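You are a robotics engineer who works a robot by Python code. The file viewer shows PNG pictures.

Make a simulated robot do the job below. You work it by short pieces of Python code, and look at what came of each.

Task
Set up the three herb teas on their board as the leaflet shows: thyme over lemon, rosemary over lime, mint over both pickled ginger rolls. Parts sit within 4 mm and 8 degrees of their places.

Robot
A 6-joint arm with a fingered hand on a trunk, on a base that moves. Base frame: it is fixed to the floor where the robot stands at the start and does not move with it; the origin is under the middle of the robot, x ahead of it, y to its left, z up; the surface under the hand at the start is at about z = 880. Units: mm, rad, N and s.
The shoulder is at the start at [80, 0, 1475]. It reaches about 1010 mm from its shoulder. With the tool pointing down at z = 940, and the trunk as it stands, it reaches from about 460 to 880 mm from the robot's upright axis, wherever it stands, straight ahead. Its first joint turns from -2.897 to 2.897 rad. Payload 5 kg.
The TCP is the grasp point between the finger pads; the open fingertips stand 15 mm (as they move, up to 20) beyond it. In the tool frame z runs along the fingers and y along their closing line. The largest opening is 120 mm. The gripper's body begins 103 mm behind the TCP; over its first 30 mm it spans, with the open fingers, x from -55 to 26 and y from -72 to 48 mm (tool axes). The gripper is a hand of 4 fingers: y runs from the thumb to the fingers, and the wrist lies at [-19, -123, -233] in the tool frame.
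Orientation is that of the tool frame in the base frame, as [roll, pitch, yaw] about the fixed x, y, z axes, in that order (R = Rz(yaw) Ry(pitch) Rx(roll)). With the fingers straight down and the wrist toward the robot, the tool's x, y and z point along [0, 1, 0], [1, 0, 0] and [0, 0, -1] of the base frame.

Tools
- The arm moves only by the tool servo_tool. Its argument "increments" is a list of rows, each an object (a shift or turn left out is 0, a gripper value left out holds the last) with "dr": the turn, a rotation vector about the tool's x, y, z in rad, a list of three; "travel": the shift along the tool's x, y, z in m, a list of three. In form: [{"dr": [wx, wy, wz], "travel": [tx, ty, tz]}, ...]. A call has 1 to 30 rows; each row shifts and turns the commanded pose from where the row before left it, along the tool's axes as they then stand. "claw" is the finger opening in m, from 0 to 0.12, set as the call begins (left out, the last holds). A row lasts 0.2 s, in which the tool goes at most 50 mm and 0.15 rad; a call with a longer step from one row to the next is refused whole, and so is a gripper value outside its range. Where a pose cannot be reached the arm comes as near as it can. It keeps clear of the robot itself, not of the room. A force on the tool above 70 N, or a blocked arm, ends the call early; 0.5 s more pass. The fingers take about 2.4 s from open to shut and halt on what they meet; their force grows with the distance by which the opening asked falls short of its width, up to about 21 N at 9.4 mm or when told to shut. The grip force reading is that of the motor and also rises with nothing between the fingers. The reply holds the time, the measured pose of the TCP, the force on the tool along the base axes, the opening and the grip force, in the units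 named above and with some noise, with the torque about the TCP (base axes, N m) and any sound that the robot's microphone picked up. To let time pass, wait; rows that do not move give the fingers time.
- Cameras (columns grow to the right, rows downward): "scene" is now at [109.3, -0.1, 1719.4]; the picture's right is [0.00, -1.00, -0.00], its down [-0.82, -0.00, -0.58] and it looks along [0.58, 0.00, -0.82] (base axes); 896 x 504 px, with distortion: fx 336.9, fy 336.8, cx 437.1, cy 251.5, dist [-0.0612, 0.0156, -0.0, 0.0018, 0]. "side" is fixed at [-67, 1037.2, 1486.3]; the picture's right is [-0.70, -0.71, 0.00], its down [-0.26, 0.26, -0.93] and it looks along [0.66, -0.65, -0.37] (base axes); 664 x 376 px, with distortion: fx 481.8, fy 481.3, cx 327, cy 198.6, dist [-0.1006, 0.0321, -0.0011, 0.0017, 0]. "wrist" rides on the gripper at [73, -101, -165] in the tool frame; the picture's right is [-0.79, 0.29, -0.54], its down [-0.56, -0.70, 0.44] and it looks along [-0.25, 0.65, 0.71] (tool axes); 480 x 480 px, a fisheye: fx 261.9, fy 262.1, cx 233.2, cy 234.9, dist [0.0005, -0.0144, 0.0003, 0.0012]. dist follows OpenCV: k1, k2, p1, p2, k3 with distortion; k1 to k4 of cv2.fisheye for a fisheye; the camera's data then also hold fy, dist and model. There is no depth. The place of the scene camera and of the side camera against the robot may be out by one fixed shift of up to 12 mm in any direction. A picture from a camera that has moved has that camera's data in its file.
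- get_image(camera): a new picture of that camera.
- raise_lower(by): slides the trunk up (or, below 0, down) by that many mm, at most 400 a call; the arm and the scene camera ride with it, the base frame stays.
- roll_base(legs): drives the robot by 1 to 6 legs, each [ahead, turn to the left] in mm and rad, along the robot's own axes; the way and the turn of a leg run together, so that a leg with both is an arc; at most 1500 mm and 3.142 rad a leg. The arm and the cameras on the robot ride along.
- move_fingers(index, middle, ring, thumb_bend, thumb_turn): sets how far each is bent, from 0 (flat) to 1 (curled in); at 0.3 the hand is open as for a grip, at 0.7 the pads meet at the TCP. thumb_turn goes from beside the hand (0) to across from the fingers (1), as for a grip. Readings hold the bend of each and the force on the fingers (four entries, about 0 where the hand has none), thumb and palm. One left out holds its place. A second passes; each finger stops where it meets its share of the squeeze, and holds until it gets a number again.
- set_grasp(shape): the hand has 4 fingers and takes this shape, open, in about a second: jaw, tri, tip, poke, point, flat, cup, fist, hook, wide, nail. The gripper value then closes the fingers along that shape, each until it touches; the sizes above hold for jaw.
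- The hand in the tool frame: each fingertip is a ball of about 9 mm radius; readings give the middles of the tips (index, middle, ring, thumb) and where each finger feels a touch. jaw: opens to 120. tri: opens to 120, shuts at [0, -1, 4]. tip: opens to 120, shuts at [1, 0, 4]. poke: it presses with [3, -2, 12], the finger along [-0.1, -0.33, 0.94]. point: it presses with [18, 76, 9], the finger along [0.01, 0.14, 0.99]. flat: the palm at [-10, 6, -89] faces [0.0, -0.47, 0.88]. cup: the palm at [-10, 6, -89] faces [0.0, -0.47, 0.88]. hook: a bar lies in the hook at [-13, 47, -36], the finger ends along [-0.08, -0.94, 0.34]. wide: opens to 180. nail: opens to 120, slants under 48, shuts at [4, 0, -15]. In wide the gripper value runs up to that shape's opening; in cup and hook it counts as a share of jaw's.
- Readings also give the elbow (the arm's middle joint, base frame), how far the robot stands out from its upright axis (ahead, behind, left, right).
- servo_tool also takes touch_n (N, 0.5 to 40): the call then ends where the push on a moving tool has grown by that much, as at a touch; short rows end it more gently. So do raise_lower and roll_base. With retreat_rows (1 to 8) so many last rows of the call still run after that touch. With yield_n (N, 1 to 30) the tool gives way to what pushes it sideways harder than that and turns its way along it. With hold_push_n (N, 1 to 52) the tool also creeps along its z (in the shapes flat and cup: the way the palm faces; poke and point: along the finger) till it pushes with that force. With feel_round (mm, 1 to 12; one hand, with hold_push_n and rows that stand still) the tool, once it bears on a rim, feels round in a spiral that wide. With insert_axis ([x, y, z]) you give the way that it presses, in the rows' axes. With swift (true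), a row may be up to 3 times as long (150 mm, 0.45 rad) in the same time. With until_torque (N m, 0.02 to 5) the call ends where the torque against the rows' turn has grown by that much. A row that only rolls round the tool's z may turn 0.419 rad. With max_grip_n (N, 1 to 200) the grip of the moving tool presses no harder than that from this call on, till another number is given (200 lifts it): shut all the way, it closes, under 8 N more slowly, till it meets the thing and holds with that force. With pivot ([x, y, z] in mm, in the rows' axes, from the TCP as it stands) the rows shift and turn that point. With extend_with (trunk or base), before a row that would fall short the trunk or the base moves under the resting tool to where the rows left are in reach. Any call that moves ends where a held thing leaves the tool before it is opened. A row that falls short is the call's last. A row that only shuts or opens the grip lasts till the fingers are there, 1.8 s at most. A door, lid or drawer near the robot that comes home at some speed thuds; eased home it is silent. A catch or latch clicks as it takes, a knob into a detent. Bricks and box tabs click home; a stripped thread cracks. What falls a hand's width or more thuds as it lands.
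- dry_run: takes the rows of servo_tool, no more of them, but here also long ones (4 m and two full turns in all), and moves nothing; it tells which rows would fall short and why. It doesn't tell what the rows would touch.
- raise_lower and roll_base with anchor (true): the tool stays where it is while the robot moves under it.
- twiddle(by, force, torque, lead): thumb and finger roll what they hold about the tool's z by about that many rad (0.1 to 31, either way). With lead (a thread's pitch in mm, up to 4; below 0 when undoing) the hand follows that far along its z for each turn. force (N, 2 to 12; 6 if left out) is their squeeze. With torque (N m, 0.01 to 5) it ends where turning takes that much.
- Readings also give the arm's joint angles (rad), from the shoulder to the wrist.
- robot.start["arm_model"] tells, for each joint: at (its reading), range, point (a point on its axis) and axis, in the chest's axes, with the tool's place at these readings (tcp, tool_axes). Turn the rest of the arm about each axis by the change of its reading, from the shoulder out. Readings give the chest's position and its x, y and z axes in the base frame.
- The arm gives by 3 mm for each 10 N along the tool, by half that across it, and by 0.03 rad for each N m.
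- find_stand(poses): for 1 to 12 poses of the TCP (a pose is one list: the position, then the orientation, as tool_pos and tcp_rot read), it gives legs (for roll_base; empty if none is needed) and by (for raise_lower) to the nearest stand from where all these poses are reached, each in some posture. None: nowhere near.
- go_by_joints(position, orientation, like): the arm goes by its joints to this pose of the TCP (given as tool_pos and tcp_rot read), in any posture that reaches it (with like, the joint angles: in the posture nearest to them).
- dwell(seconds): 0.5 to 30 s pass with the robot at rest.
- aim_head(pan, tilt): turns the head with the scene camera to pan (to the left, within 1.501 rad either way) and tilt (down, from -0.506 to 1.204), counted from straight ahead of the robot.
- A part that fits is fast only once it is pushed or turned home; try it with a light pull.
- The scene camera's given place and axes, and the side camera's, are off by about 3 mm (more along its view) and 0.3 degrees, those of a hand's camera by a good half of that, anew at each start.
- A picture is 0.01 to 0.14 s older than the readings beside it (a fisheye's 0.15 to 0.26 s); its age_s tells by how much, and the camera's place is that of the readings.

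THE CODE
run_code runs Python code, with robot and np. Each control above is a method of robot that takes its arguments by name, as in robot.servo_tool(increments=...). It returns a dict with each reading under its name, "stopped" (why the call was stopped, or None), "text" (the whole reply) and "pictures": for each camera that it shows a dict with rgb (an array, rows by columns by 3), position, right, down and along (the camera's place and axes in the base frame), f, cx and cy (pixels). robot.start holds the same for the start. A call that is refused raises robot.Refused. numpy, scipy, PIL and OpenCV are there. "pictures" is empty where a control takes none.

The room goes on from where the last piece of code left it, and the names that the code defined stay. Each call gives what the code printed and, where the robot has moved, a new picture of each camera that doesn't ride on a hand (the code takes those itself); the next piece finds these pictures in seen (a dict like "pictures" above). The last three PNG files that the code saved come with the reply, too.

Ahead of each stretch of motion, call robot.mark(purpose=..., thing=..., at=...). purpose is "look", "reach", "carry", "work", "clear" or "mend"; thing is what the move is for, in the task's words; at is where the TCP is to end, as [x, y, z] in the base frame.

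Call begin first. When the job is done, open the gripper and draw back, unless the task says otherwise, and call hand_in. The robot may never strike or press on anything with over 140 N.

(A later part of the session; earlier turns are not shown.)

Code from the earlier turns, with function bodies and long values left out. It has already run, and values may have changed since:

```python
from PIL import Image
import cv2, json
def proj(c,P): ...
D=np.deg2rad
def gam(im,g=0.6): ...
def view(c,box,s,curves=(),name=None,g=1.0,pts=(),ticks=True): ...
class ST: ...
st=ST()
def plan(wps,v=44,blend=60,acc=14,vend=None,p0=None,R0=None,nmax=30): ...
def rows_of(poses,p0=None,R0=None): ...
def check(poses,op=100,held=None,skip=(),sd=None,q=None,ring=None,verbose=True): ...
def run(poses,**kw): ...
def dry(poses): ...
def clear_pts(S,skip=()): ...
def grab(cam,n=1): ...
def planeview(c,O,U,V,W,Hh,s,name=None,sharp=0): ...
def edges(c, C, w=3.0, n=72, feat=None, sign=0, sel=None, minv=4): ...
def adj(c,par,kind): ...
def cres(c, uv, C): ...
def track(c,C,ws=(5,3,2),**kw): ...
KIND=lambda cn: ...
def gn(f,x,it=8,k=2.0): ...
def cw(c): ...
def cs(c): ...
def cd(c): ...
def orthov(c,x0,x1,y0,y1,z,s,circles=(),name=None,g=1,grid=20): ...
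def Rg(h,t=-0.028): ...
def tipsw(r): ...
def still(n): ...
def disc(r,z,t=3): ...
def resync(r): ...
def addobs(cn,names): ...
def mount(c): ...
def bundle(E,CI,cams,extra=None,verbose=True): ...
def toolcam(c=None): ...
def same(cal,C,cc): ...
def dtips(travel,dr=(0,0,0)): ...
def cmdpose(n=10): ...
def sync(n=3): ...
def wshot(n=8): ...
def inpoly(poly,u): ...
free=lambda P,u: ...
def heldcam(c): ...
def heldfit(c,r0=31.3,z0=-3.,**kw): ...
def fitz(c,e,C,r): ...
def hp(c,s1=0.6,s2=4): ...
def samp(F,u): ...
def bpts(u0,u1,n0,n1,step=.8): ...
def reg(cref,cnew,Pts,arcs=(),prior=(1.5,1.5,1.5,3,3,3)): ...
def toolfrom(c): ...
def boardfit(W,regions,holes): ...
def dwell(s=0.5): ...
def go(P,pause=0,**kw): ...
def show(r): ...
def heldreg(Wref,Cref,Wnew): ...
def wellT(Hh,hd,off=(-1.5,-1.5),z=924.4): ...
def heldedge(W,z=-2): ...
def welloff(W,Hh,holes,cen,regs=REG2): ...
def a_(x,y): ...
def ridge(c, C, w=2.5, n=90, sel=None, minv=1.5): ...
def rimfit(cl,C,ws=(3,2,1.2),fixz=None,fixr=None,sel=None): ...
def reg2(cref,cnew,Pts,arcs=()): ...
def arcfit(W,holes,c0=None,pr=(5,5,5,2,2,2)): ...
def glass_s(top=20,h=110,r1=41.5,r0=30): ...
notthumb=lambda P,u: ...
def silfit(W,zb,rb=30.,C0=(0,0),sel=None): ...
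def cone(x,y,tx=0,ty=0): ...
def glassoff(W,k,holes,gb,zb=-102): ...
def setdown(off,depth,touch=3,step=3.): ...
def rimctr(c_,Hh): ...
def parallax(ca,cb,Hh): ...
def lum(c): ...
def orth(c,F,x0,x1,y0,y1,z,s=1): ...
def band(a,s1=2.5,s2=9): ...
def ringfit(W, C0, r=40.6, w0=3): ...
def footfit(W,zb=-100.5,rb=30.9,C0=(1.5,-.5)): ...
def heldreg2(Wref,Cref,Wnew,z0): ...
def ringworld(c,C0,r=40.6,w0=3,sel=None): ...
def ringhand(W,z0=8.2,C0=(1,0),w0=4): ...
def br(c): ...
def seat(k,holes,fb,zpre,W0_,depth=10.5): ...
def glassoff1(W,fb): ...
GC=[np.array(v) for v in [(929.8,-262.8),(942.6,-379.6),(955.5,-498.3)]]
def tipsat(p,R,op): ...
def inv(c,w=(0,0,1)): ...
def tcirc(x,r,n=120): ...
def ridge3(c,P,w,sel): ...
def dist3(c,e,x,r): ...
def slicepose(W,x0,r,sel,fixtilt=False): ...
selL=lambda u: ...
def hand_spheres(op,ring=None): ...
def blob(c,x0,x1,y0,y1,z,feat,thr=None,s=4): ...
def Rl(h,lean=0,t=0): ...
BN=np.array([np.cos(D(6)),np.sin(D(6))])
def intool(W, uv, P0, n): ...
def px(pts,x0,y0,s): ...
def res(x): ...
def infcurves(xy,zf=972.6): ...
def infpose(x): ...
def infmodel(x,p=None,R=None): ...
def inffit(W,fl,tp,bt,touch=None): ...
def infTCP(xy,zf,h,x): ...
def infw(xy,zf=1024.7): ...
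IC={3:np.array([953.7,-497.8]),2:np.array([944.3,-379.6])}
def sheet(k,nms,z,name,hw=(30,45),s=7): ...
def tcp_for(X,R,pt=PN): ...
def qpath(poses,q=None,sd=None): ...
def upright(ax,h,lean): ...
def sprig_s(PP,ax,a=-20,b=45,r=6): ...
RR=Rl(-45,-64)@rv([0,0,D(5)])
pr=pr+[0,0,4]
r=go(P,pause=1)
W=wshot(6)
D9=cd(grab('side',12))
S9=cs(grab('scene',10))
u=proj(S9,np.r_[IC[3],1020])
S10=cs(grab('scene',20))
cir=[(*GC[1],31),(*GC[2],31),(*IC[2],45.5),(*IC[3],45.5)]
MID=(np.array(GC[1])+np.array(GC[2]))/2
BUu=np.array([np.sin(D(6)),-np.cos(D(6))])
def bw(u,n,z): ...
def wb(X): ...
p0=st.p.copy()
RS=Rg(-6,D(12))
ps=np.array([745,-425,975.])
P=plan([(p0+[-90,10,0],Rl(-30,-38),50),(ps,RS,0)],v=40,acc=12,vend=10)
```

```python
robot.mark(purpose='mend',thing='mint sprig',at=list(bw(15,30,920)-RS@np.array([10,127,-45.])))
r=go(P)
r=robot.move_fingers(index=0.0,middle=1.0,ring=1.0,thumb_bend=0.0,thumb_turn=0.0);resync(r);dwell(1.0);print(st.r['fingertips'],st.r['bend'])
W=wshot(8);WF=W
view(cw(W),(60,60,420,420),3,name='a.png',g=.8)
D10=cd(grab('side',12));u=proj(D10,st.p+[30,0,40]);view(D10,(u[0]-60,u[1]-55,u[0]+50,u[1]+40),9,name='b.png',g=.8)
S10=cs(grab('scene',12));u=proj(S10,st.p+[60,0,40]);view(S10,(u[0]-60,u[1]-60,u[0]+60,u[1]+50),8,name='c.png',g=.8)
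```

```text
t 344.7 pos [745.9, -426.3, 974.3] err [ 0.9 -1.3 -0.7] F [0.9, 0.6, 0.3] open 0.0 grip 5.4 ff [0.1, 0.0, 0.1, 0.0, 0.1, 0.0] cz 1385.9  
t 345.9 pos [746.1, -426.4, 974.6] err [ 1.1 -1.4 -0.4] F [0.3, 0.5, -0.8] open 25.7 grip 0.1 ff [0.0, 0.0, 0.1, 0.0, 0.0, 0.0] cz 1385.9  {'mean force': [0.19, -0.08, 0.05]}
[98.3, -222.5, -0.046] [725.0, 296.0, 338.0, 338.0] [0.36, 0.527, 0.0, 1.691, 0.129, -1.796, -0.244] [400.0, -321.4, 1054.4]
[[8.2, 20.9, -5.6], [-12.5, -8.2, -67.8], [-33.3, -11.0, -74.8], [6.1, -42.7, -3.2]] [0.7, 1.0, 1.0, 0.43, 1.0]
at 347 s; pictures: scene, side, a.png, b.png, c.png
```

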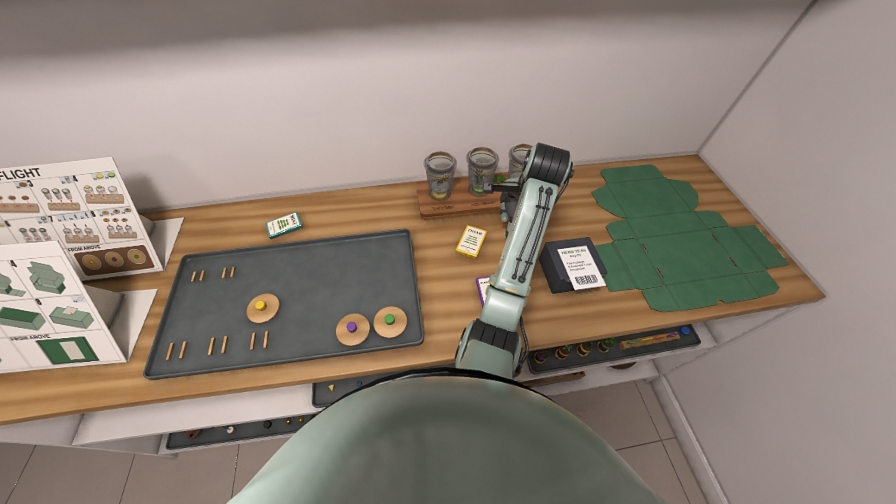

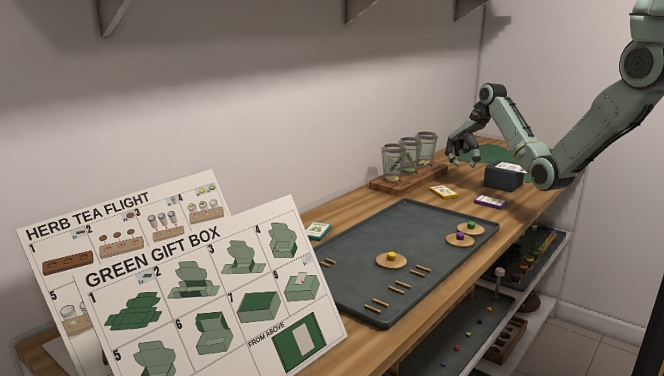

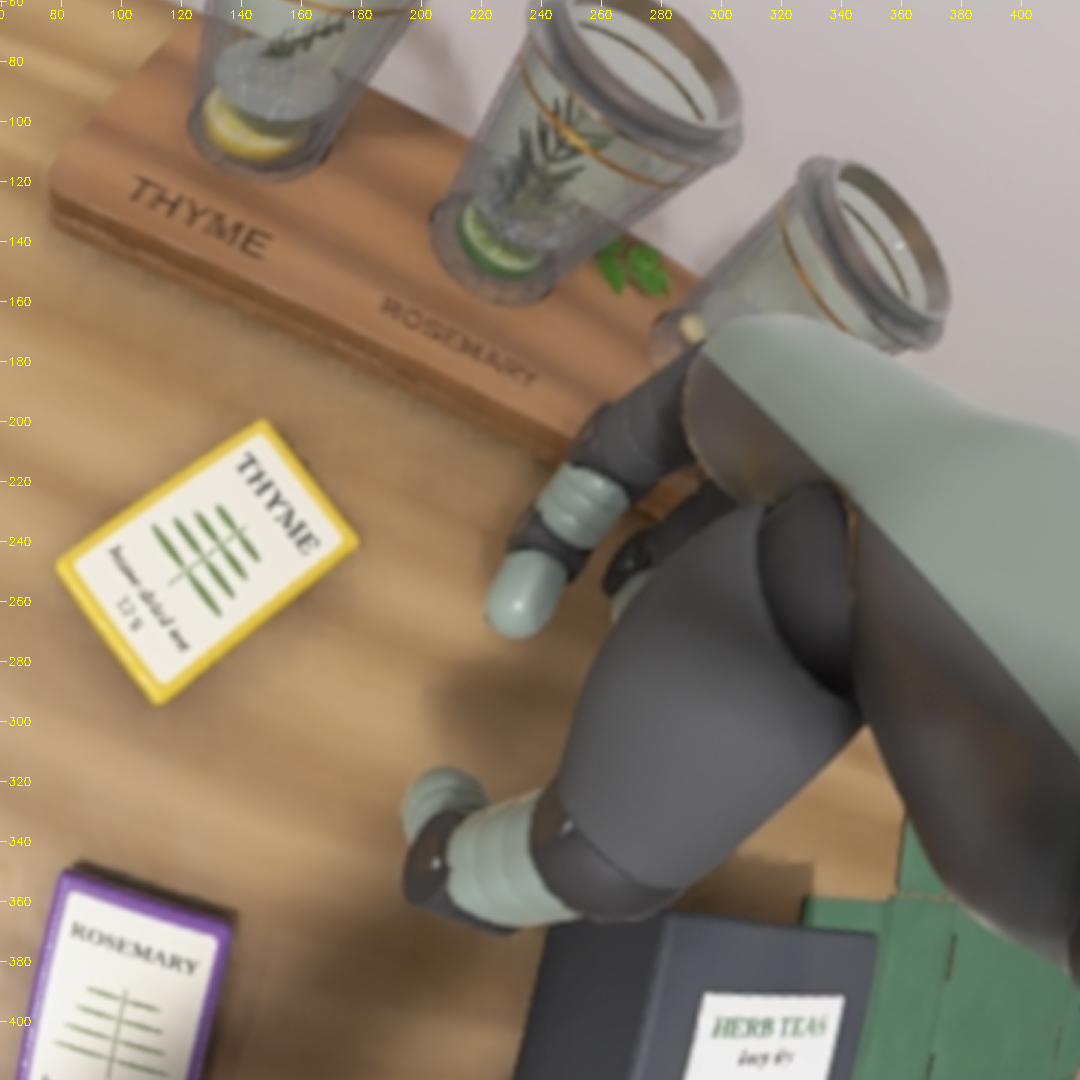

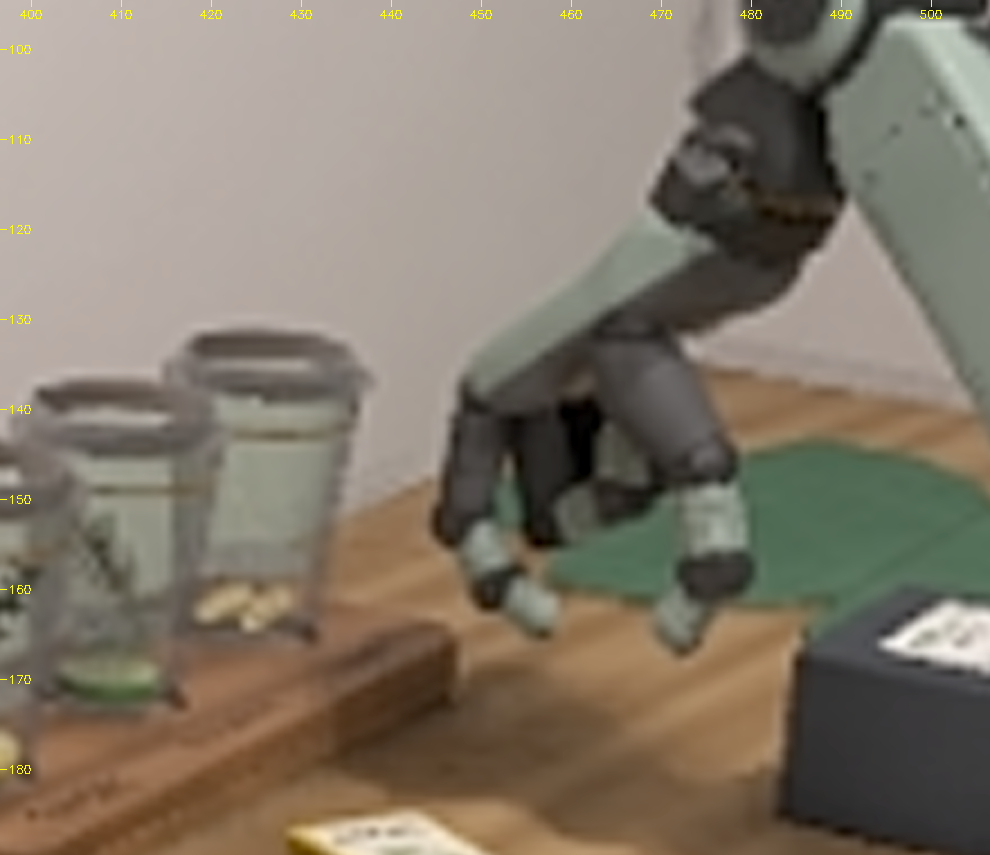

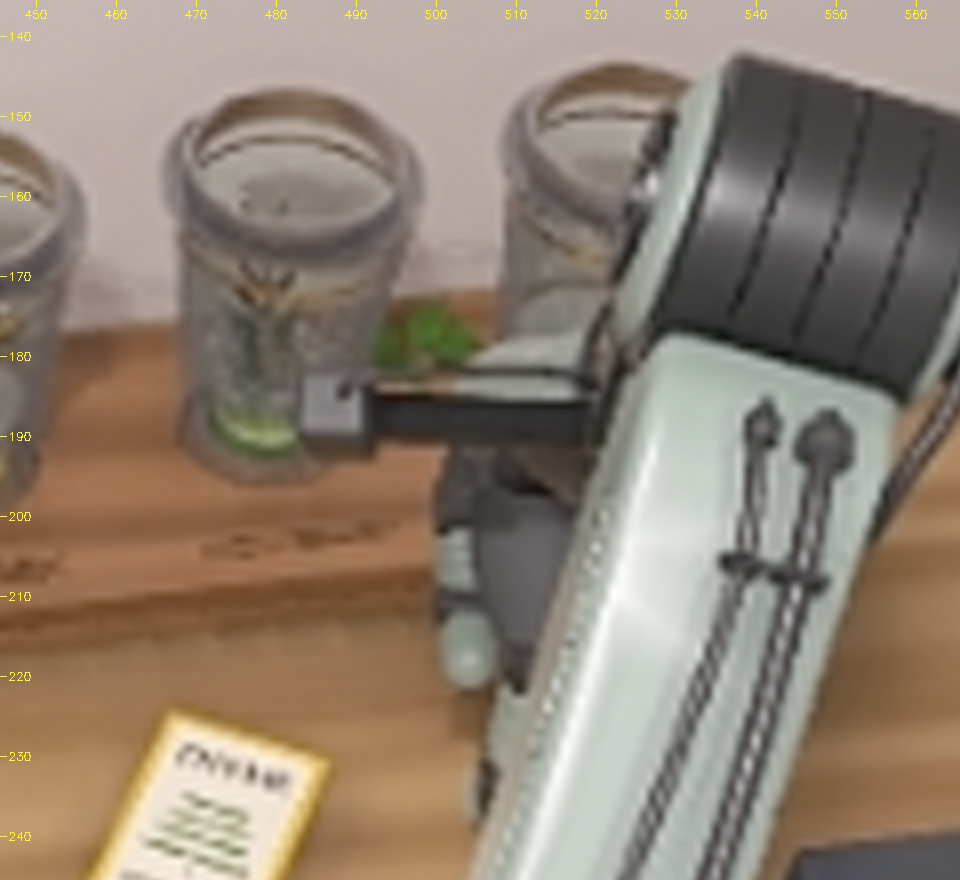

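```python
r=robot.set_grasp(shape='flat');resync(r);print(r['fingertips'],r['bend'])
Wflat=wshot(4);Dflat=cd(grab('side',8))
r=robot.move_fingers(middle=1.0,ring=1.0);resync(r);print(r['fingertips'],r['bend'])
W=wshot(8);WF=W
view(cw(W),(60,60,420,420),3,name='a.png',g=.8)
D10=cd(grab('side',12));u=proj(D10,st.p+[30,0,40]);view(D10,(u[0]-60,u[1]-55,u[0]+50,u[1]+40),9,name='b.png',g=.8)
S10=cs(grab('scene',12));u=proj(S10,st.p+[60,0,40]);view(S10,(u[0]-60,u[1]-60,u[0]+60,u[1]+50),8,name='c.png',g=.8)
```

```text
t 347.8 pos [746.4, -426.3, 974.6] err [ 1.4 -1.3 -0.4] F [-0.3, -0.1, 0.0] open 115.3 grip 0.1 ff [0.0, 0.0, 0.1, 0.0, 0.1, 0.0] cz 1386.0  
[98.3, -222.5, -0.046] [788.0, 296.0, 338.0, 338.0] [0.36, 0.527, 0.0, 1.691, 0.131, -1.796, -0.244] [400.0, -321.4, 1054.4]
[[14.9, 112.4, -26.5], [-14.5, 122.9, -19.5], [-42.4, 111.6, -23.2], [55.8, 65.0, -56.5]] [0.01, 0.02, 0.04, 0.32, 0.07]
t 349.1 pos [746.1, -426.4, 974.6] err [ 1.1 -1.4 -0.4] F [-0.2, 0.0, 0.7] open 49.1 grip 0.1 ff [0.0, 0.0, 0.1, 0.0, 0.0, 0.0] cz 1385.9  {'mean force': [-0.15, 0.18, 0.01]}
[98.3, -222.5, -0.046] [784.0, 296.0, 338.0, 338.0] [0.36, 0.527, 0.0, 1.691, 0.129, -1.796, -0.244] [400.0, -321.4, 1054.4]
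[[14.9, 114.3, -29.7], [-14.8, 114.5, -9.4], [-45.2, 105.0, -16.0], [48.8, 67.5, -56.1]] [0.0, 0.07, 0.08, 0.32, 0.01]
at 349 s; pictures: scene, side, a.png, b.png, c.png
```

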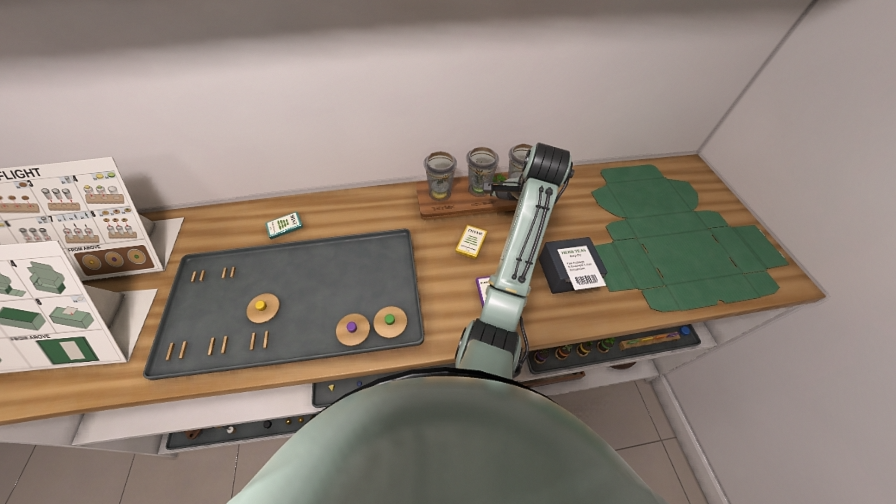

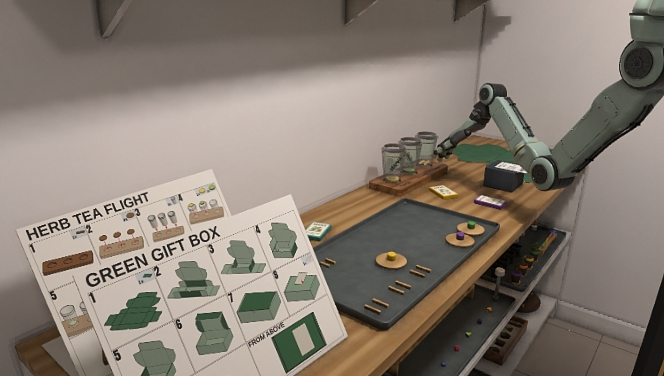

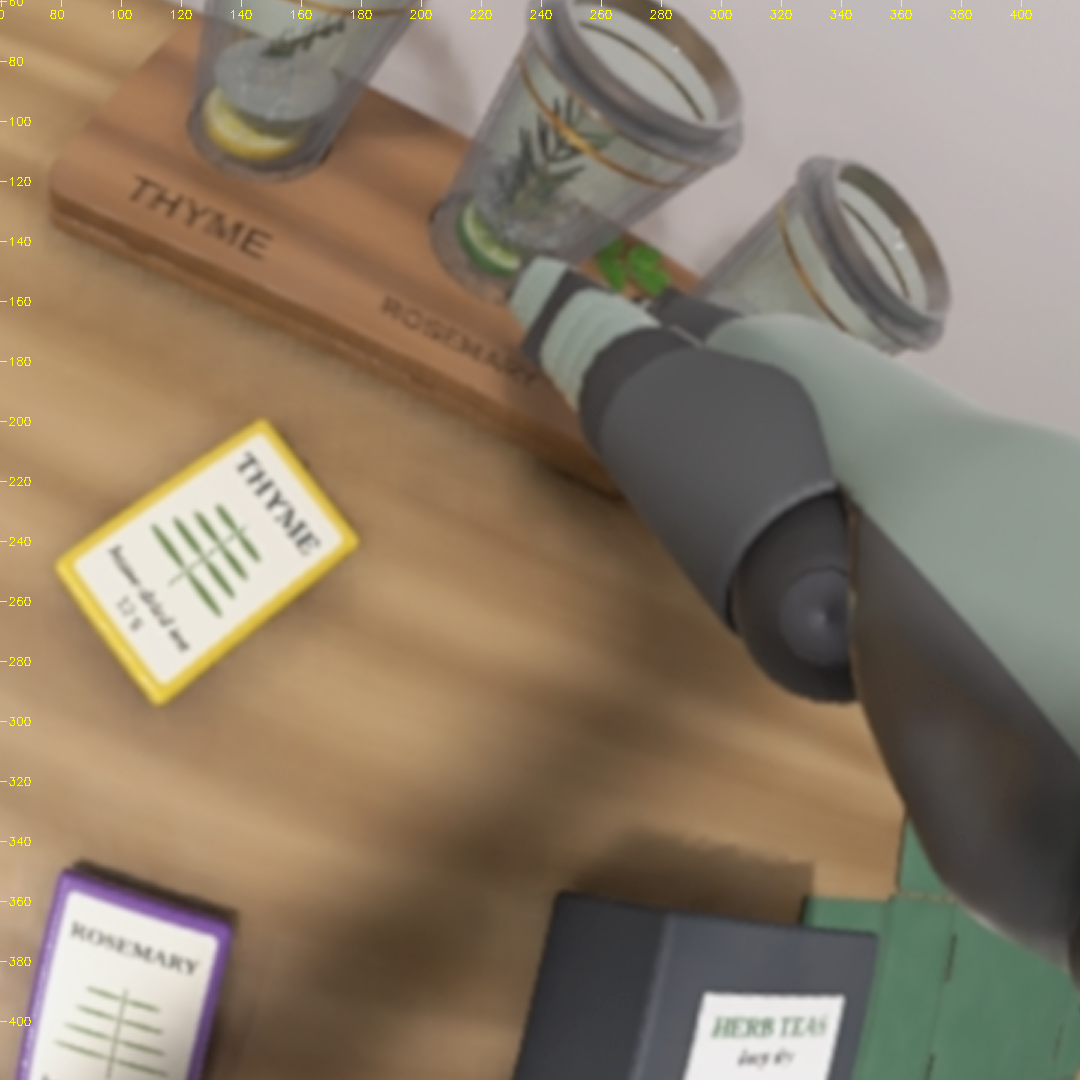

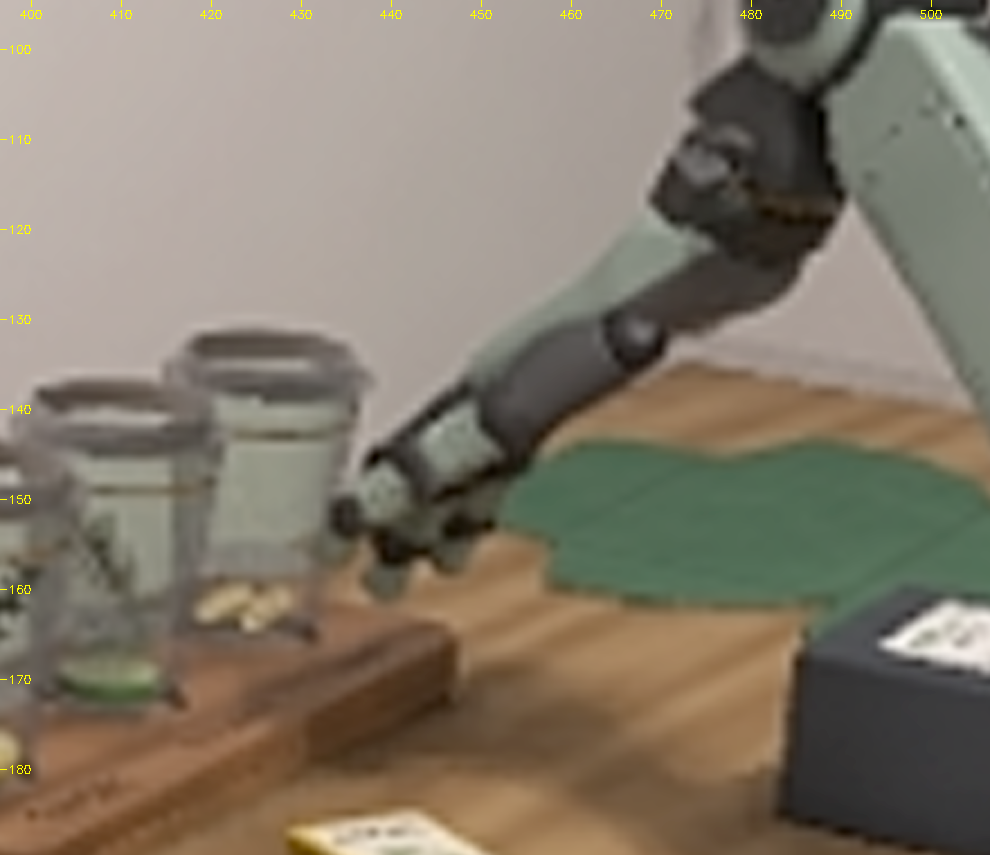

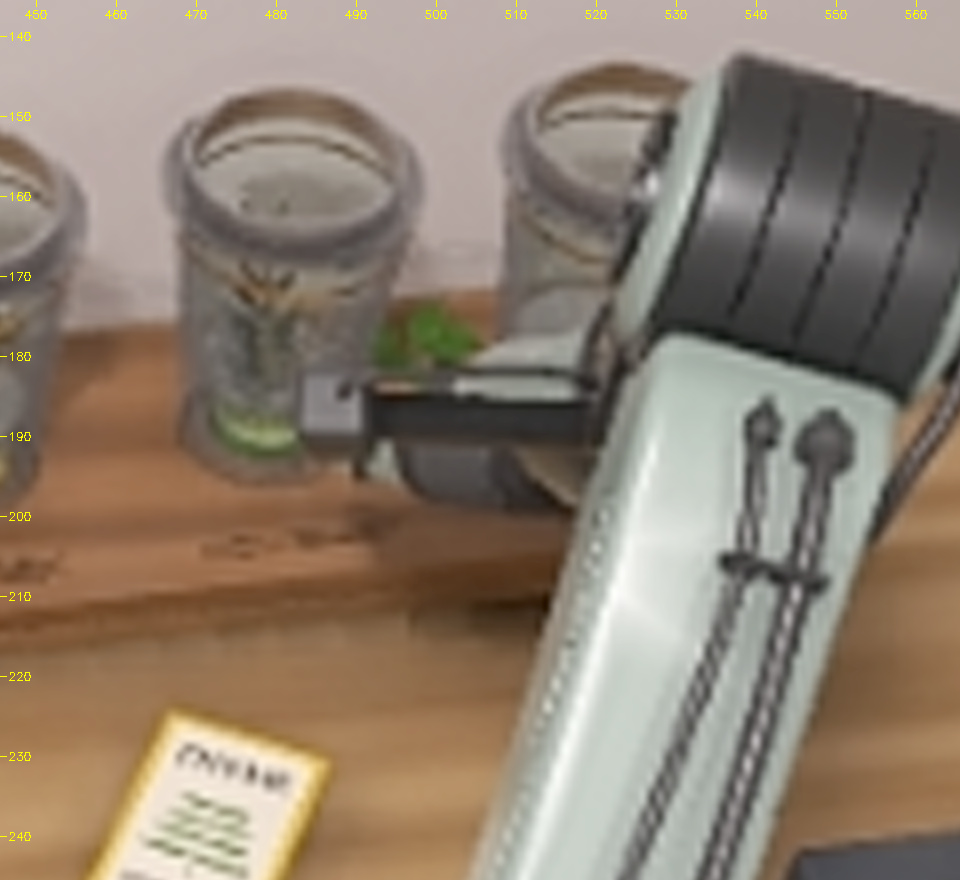

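```python
def orthob(c,u0,u1,n0,n1,z,s,g=.8):
    U,N=np.meshgrid(u0+(np.arange(int((u1-u0)*s))+.5)/s,n1-(np.arange(int((n1-n0)*s))+.5)/s)
    X=np.concatenate([MID+U[...,None]*BUu+N[...,None]*BN,np.full(U.shape+(1,),z)],-1);uv=proj(c,X).astype(np.float32)
    im=gam(cv2.remap(c['rgb'],uv[...,0],uv[...,1],cv2.INTER_CUBIC),g)
    for u in range(int(np.ceil(u0/10))*10,int(u1)+1,10):
        for n in range(int(np.ceil(n0/10))*10,int(n1)+1,10): cv2.drawMarker(im,(int((u-u0)*s),int((n1-n)*s)),(0,255,255),cv2.MARKER_CROSS,4,1)
        if u%20==0: cv2.putText(im,str(u),(int((u-u0)*s)-10,14),0,.45,(255,0,0),1)
    for n in range(int(np.ceil(n0/20))*20,int(n1)+1,20): cv2.putText(im,str(n),(2,int((n1-n)*s)+4),0,.45,(255,0,0),1)
    for u in(-59.7,59.7): cv2.circle(im,(int((u-u0)*s),int(n1*s)),int(31*s),(255,0,255),1)
    return im
Image.fromarray(np.hstack([orthob(c,-50,50,-30,80,910,7) for c in(cw(Wflat),S10)])).save('a.png')
def gl_clear(S):
    B=wb(S[:,:3]);r_=S[:,3];out={}
    for k,c in((1,IC[1]),(2,IC[2]),(3,IC[3])):
        d=np.hypot(*(S[:,:2]-c).T);z=S[:,2]
        rg=31+(np.clip(z,908,1023)-908)*11/115
        body=np.hypot(np.maximum(d-rg,0),np.maximum(z-1023,0));fl=np.hypot(np.maximum(d-46,0),np.maximum(np.abs(z-1024)-2,0));co=np.hypot(np.maximum(d-38,0),np.maximum(np.abs(z-1029)-5,0))
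        out[f'G{k}']=(np.minimum(np.minimum(body,fl),co)-r_)
    dn=-77-B[:,1];dz=B[:,2]-907.8
    out['board']=np.where((dn>0)&(dz>0),np.hypot(dn,dz),np.maximum(dn,dz))-r_
    out['top']=S[:,2]-880-r_
    out['card']=np.hypot(np.maximum(np.hypot(S[:,0]-768,S[:,1]+342)-55,0),np.maximum(S[:,2]-897,0))-r_
    out['wall']=85-B[:,1]-r_
    return out
def fmodel(which,thumb=None):
    out=[]
    def chain(pts,rs):
        pts=np.array(pts,float)
        for i in range(len(pts)-1):
            for t in np.arange(0,1,.2): out.append(np.r_[pts[i]+(pts[i+1]-pts[i])*t,rs[i]+(rs[i+1]-rs[i])*t])
        out.append(np.r_[pts[-1],rs[-1]])
    M={'i':(11,37,-95),'m':(-13,38,-94),'r':(-37,36,-96)};T={'i':(14.9,114,-29),'m':(-14.5,124,-21)}
    for k,m in M.items():
        if k!=which: chain([m,(m[0]+2,31,-42),(m[0]+2,4,-42),(m[0]+2,-8,-68)],[13,12,11,9])
    for x in(12,0,-14,-28,-41):
        chain([(x,34,-100),(x,-10,-125),(x,-55,-150)],[15,17,19])
    out+=[np.array([-19,-80,-175,42]),np.array([78,-112,-178,28])]
    if thumb is not None: chain(thumb,[17,15,13,11])
    n0=len(out);chain([M[which],T[which]],[12.5,9])
    return np.array(out),np.array(T[which]),n0
def fclear(p,R,S,verbose=False):
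    c=gl_clear(np.c_[S[:,:3]@R.T+p,S[:,3]]);c['board'][-2:]=99;m={k:round(float(v.min()),1) for k,v in c.items()}
    return m if verbose else min(m.values())
for which in'im':
  for tu,tn in((10,30),(18,30),(10,40)):
    S,T,n0=fmodel(which);best=[]
    for h in range(-40,21,4):
        for t in range(-16,13,4):
            for l in(-20,-10,0,10,20,30):
                R=Rl(h,l,D(t));p=bw(tu,tn,921)-R@T;best.append((fclear(p,R,S),h,t,l))
    best.sort(reverse=True);print(which,tu,tn,best[:3])
```

```text
i 10 30 [(11.1, -12, 0, 0), (10.6, -20, 4, -10), (9.9, -8, -4, 10)]
i 18 30 [(8.2, -4, -8, 30), (8.0, -8, -4, 20), (7.6, 0, -4, 30)]
i 10 40 [(7.4, -32, 12, -20), (7.1, -28, 8, -20), (7.1, -32, 8, -20)]
m 10 30 [(11.7, 20, 8, 30), (11.5, 8, 0, 20), (11.2, 20, 4, 30)]
m 18 30 [(6.9, 8, 4, 30), (6.4, 12, 4, 30), (6.1, 16, 8, 30)]
m 10 40 [(8.5, 12, 0, 20), (8.5, 0, -4, 0), (8.2, 4, -4, 10)]
at 349 s; pictures: a.png
```

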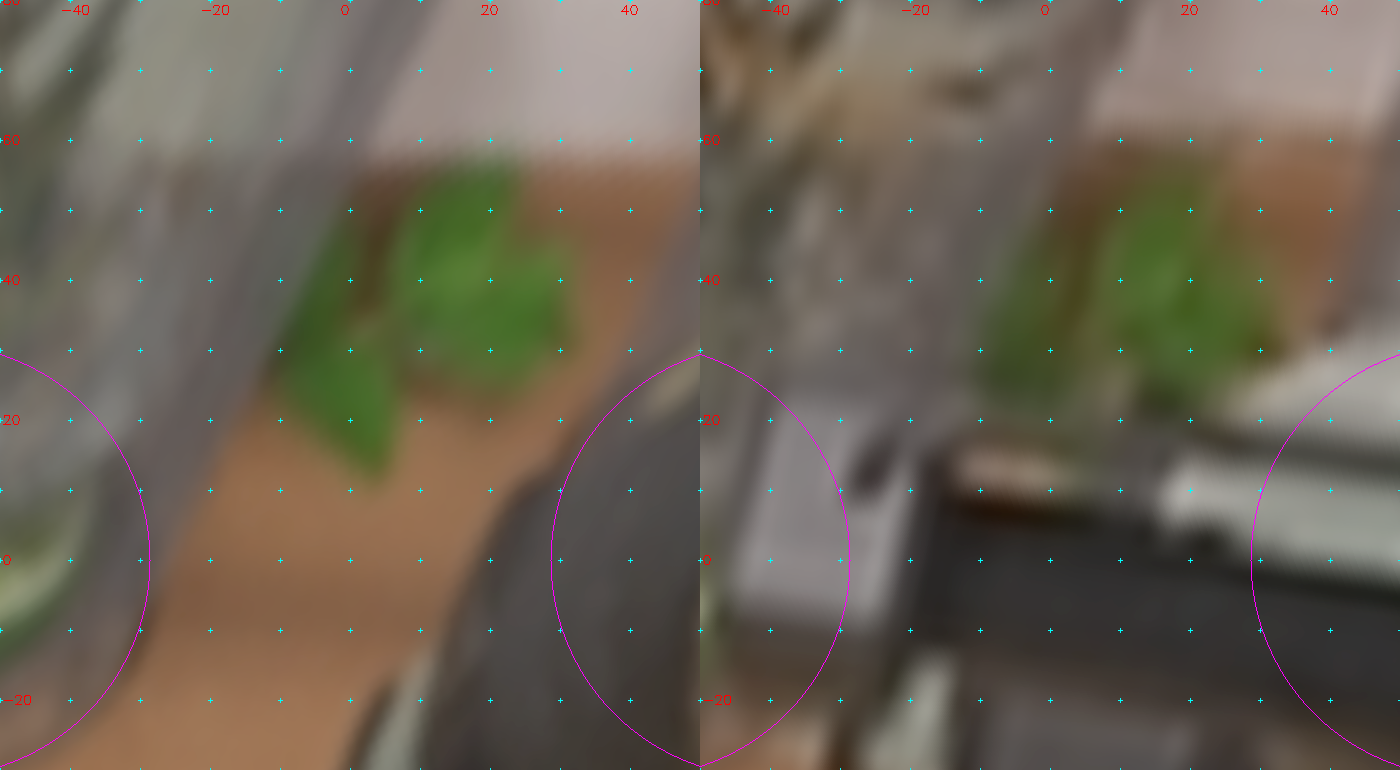

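```python
r=run(still(1),max_grip_n=200);print(r['fingertips'],r['bend'])
r=robot.move_fingers(index=0.0,middle=1.0,ring=1.0,thumb_bend=0.55,thumb_turn=0.8);resync(r);print(r['fingertips'],r['bend'])
W=wshot(8);WF=W
view(cw(W),(60,60,420,420),3,name='a.png',g=.8)
D10=cd(grab('side',12));u=proj(D10,st.p+[30,0,40]);view(D10,(u[0]-60,u[1]-55,u[0]+50,u[1]+40),9,name='b.png',g=.8)
```

```text
t 349.8 pos [746.1, -426.4, 974.6] err [ 1.1 -1.4 -0.4] F [-0.3, 0.1, 0.7] open 49.7 grip 0.1 ff [0.0, 0.1, 0.0, 0.1, 0.0, 0.1] cz 1385.9  {'mean force': [-0.17, -0.52, 0.02]}
[[14.9, 114.3, -29.7], [-15.8, 94.6, 4.3], [-46.2, 84.4, -2.7], [50.3, 67.4, -56.1]] [0.0, 0.17, 0.21, 0.33, 0.06]
t 351.1 pos [746.1, -426.4, 974.5] err [ 1.1 -1.4 -0.5] F [-0.1, 0.3, 0.2] open 70.7 grip 0.0 ff [0.0, 0.1, 0.0, 0.1, 0.0, 0.0] cz 1385.9  {'mean force': [-0.17, 0.32, -0.02]}
[98.3, -222.5, -0.046] [784.0, 296.0, 338.0, 338.0] [0.36, 0.527, 0.0, 1.691, 0.129, -1.796, -0.244] [400.0, -321.4, 1054.4]
[[14.9, 114.3, -29.7], [-13.5, 52.9, 12.6], [-40.9, 41.6, 5.9], [60.9, 43.8, -41.6]] [0.0, 0.38, 0.46, 0.84, 0.26]
at 351 s; pictures: scene, side, a.png, b.png
```

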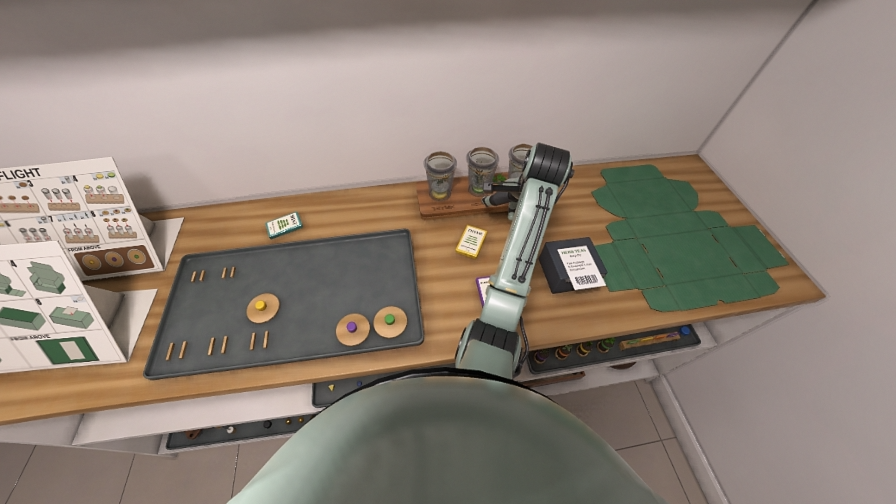

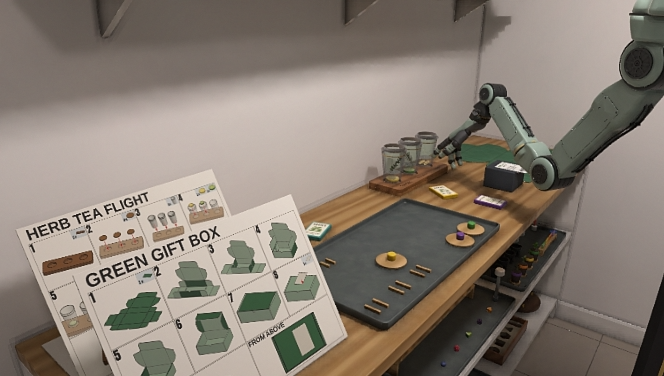

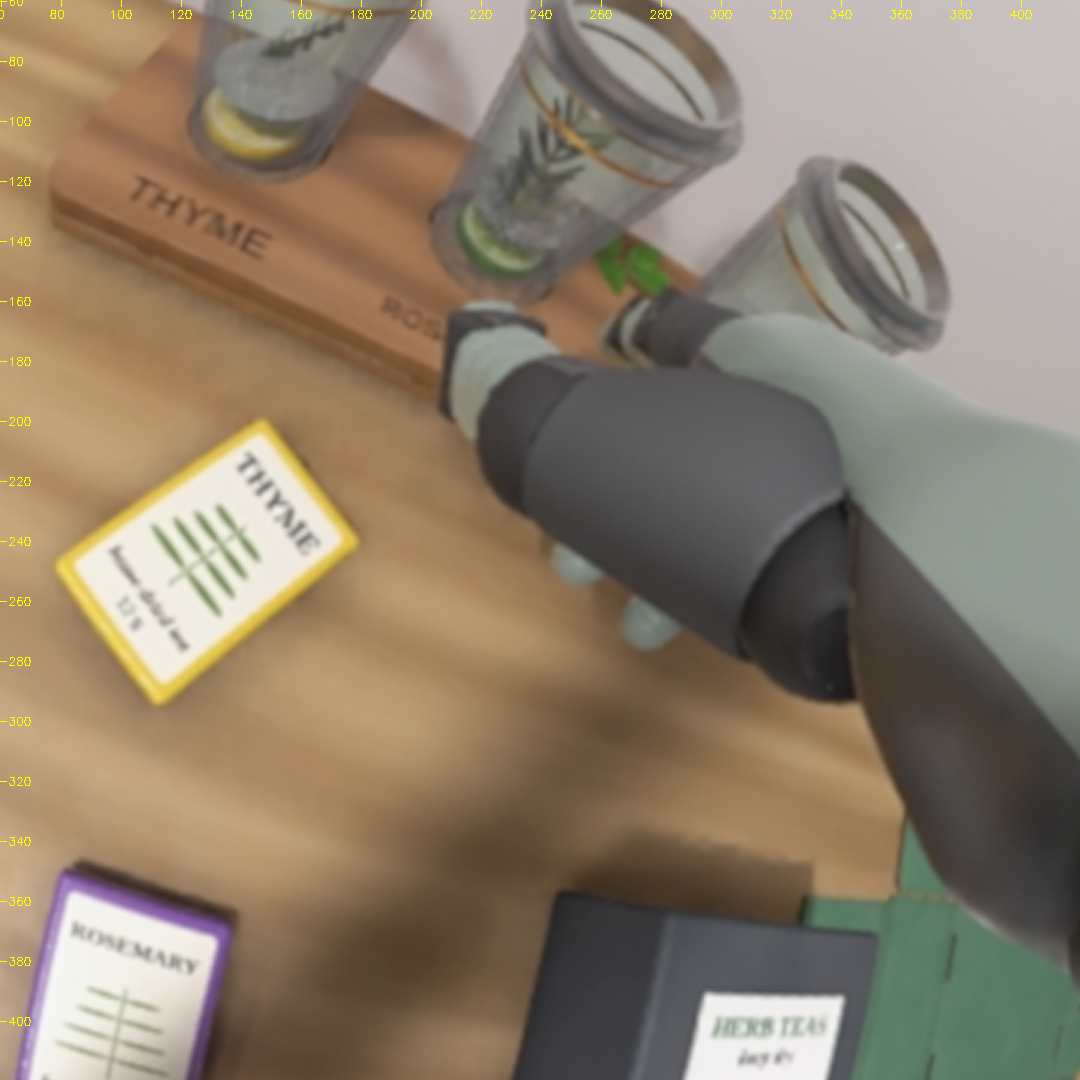

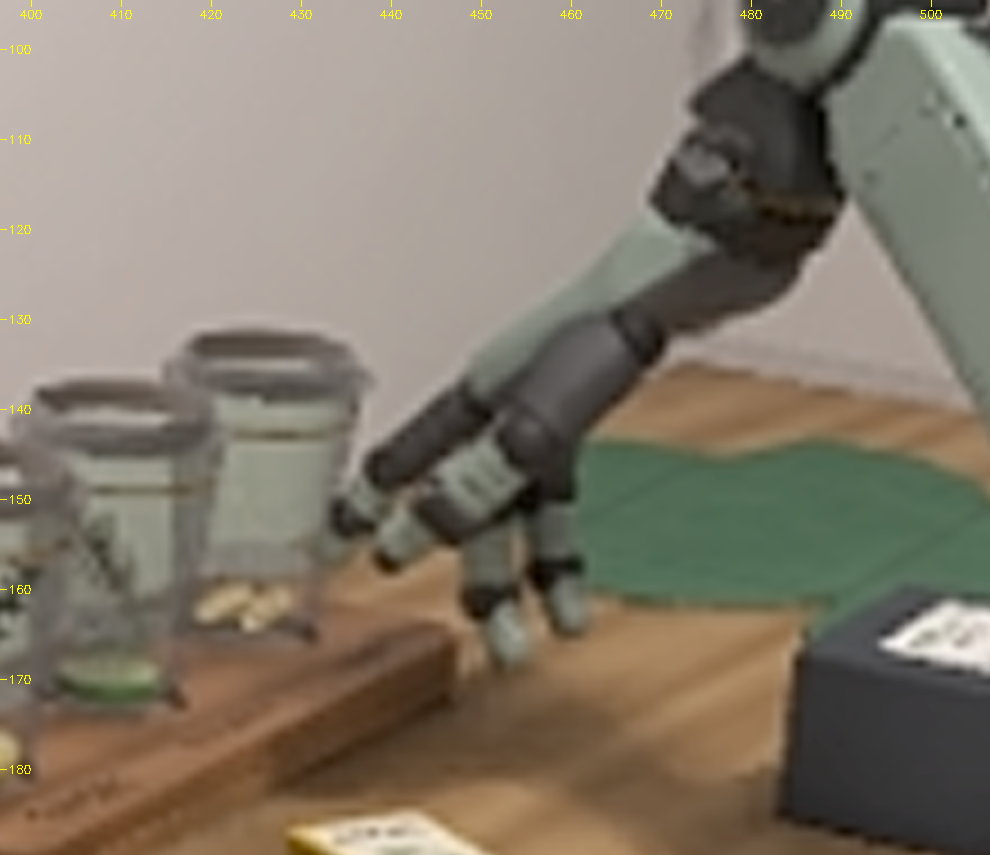

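```python
dwell(3.0);print(st.r['fingertips'],st.r['bend'],st.r['finger forces'])
W=wshot(8);WF=W
view(cw(W),(60,60,420,420),3,name='a.png',g=.8)
D10=cd(grab('side',12));u=proj(D10,st.p+[30,0,40]);view(D10,(u[0]-60,u[1]-55,u[0]+50,u[1]+40),9,name='b.png',g=.8)
```

```text
[[14.9, 114.3, -29.7], [-13.0, -24.5, -32.0], [-31.1, -28.6, -38.8], [61.4, -36.9, -7.9]] [0.0, 0.86, 0.87, 0.41, 0.7] [0.0, 0.1, 0.2, 0.0, 0.0, 0.0]
at 354 s; pictures: scene, side, a.png, b.png
```

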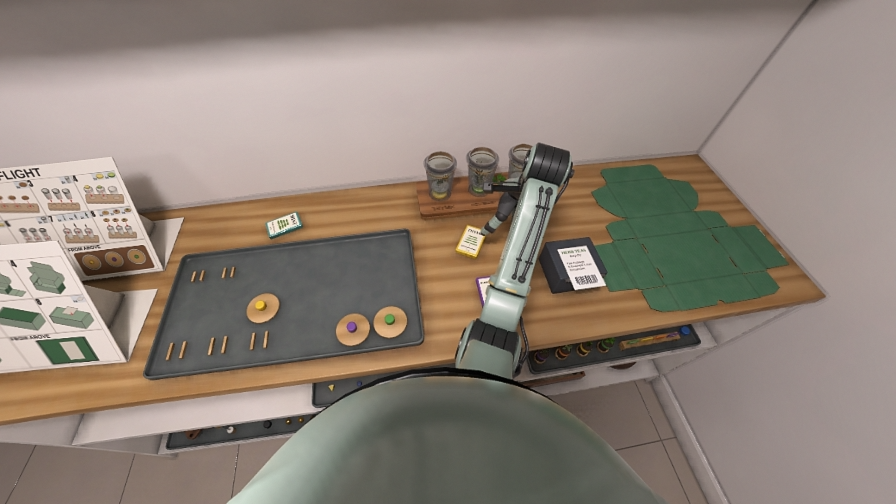

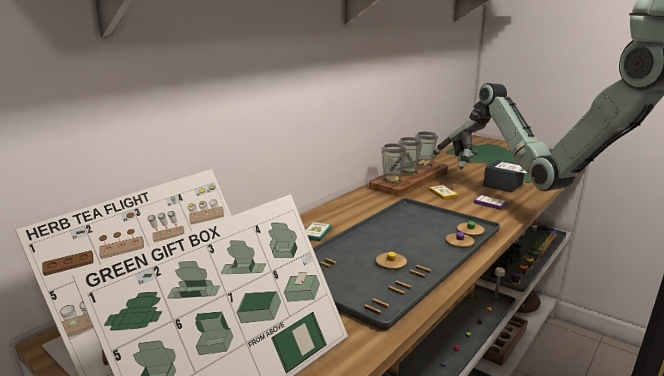

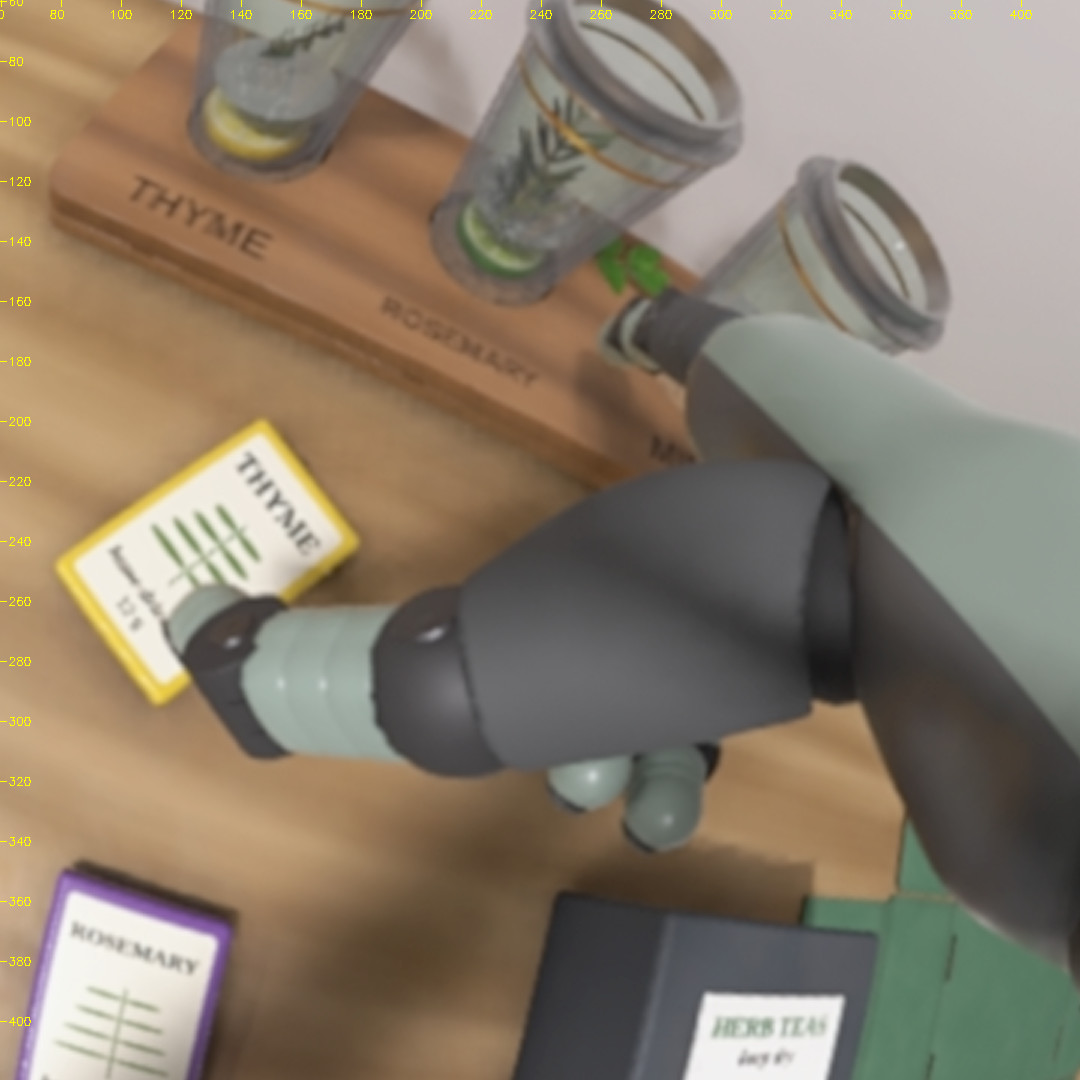

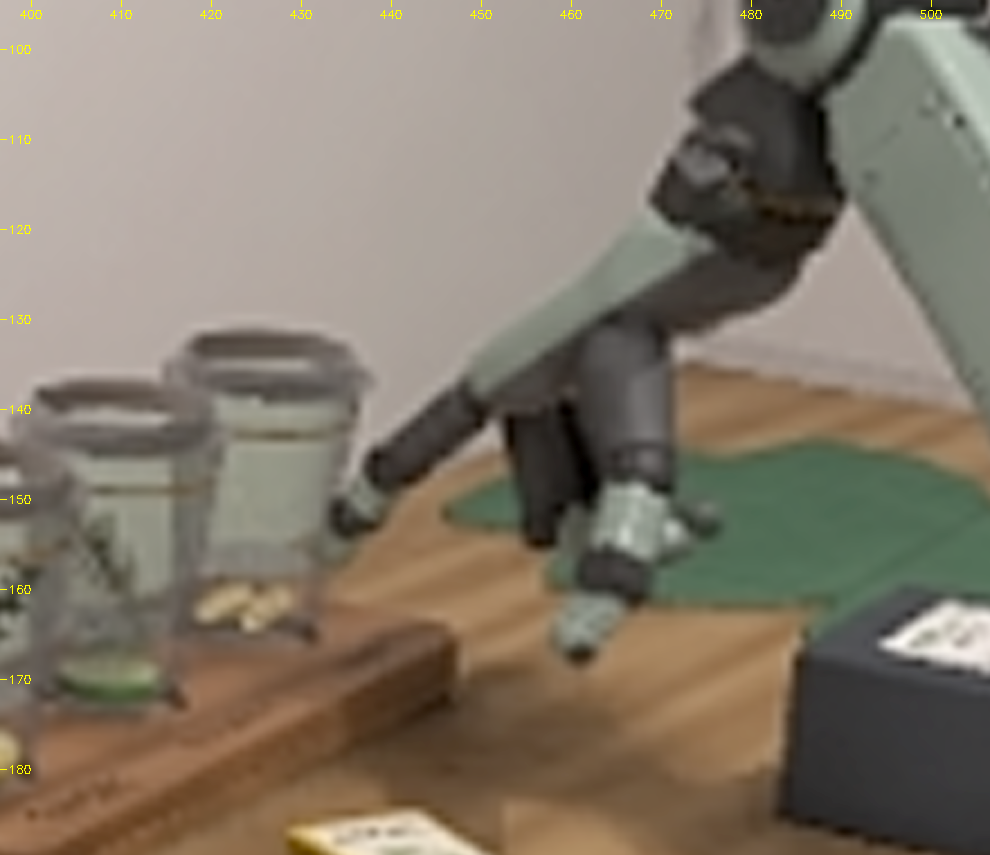

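```python
r=robot.set_grasp(shape='point');resync(r);print(r['fingertips'],r['bend'])
r=robot.move_fingers(index=0.0);resync(r);print(r['fingertips'],r['bend'])
dwell(1.0);print(st.r['fingertips'],st.r['bend'],st.r['finger forces'])
W=wshot(8);WF=W
view(cw(W),(60,60,420,420),3,name='a.png',g=.8)
D10=cd(grab('side',12));u=proj(D10,st.p+[30,0,40]);view(D10,(u[0]-60,u[1]-55,u[0]+50,u[1]+40),9,name='b.png',g=.8)
```

```text
t 355.0 pos [746.2, -426.4, 974.6] err [ 1.2 -1.4 -0.4] F [-0.5, -0.2, -0.3] open 0.0 grip 0.1 ff [0.0, 0.0, 0.0, 0.0, 0.0, 0.1] cz 1385.9  
[98.3, -222.5, -0.046] [745.0, 296.0, 338.0, 338.0] [0.36, 0.529, 0.0, 1.691, 0.129, -1.796, -0.244] [400.0, -321.4, 1054.4]
[[18.2, 79.6, -2.4], [-12.8, -11.5, -66.3], [-33.6, -14.7, -72.1], [23.0, 33.8, -28.7]] [0.25, 0.99, 0.99, 0.96, 0.87]
t 356.3 pos [746.1, -426.4, 974.6] err [ 1.1 -1.4 -0.4] F [-1.1, -0.1, 0.2] open 55.4 grip 0.0 ff [0.0, 0.0, 0.0, 0.0, 0.1, 0.0] cz 1385.9  {'mean force': [0.35, 0.0, -0.25]}
[98.3, -222.5, -0.046] [771.0, 296.0, 338.0, 338.0] [0.36, 0.527, 0.0, 1.691, 0.129, -1.796, -0.244] [400.0, -321.4, 1054.4]
[[14.7, 105.1, -17.7], [-13.0, -9.2, -68.3], [-33.1, -11.2, -74.1], [21.3, 35.9, -30.3]] [0.08, 1.0, 1.0, 0.99, 0.87]
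[[15.2, 114.8, -30.6], [-13.0, -9.2, -68.3], [-33.1, -11.2, -74.1], [21.3, 35.9, -30.3]] [0.0, 1.0, 1.0, 0.99, 0.87] [0.0, 0.1, 0.0, 0.0, 0.0, 0.1]
at 357 s; pictures: scene, side, a.png, b.png
```

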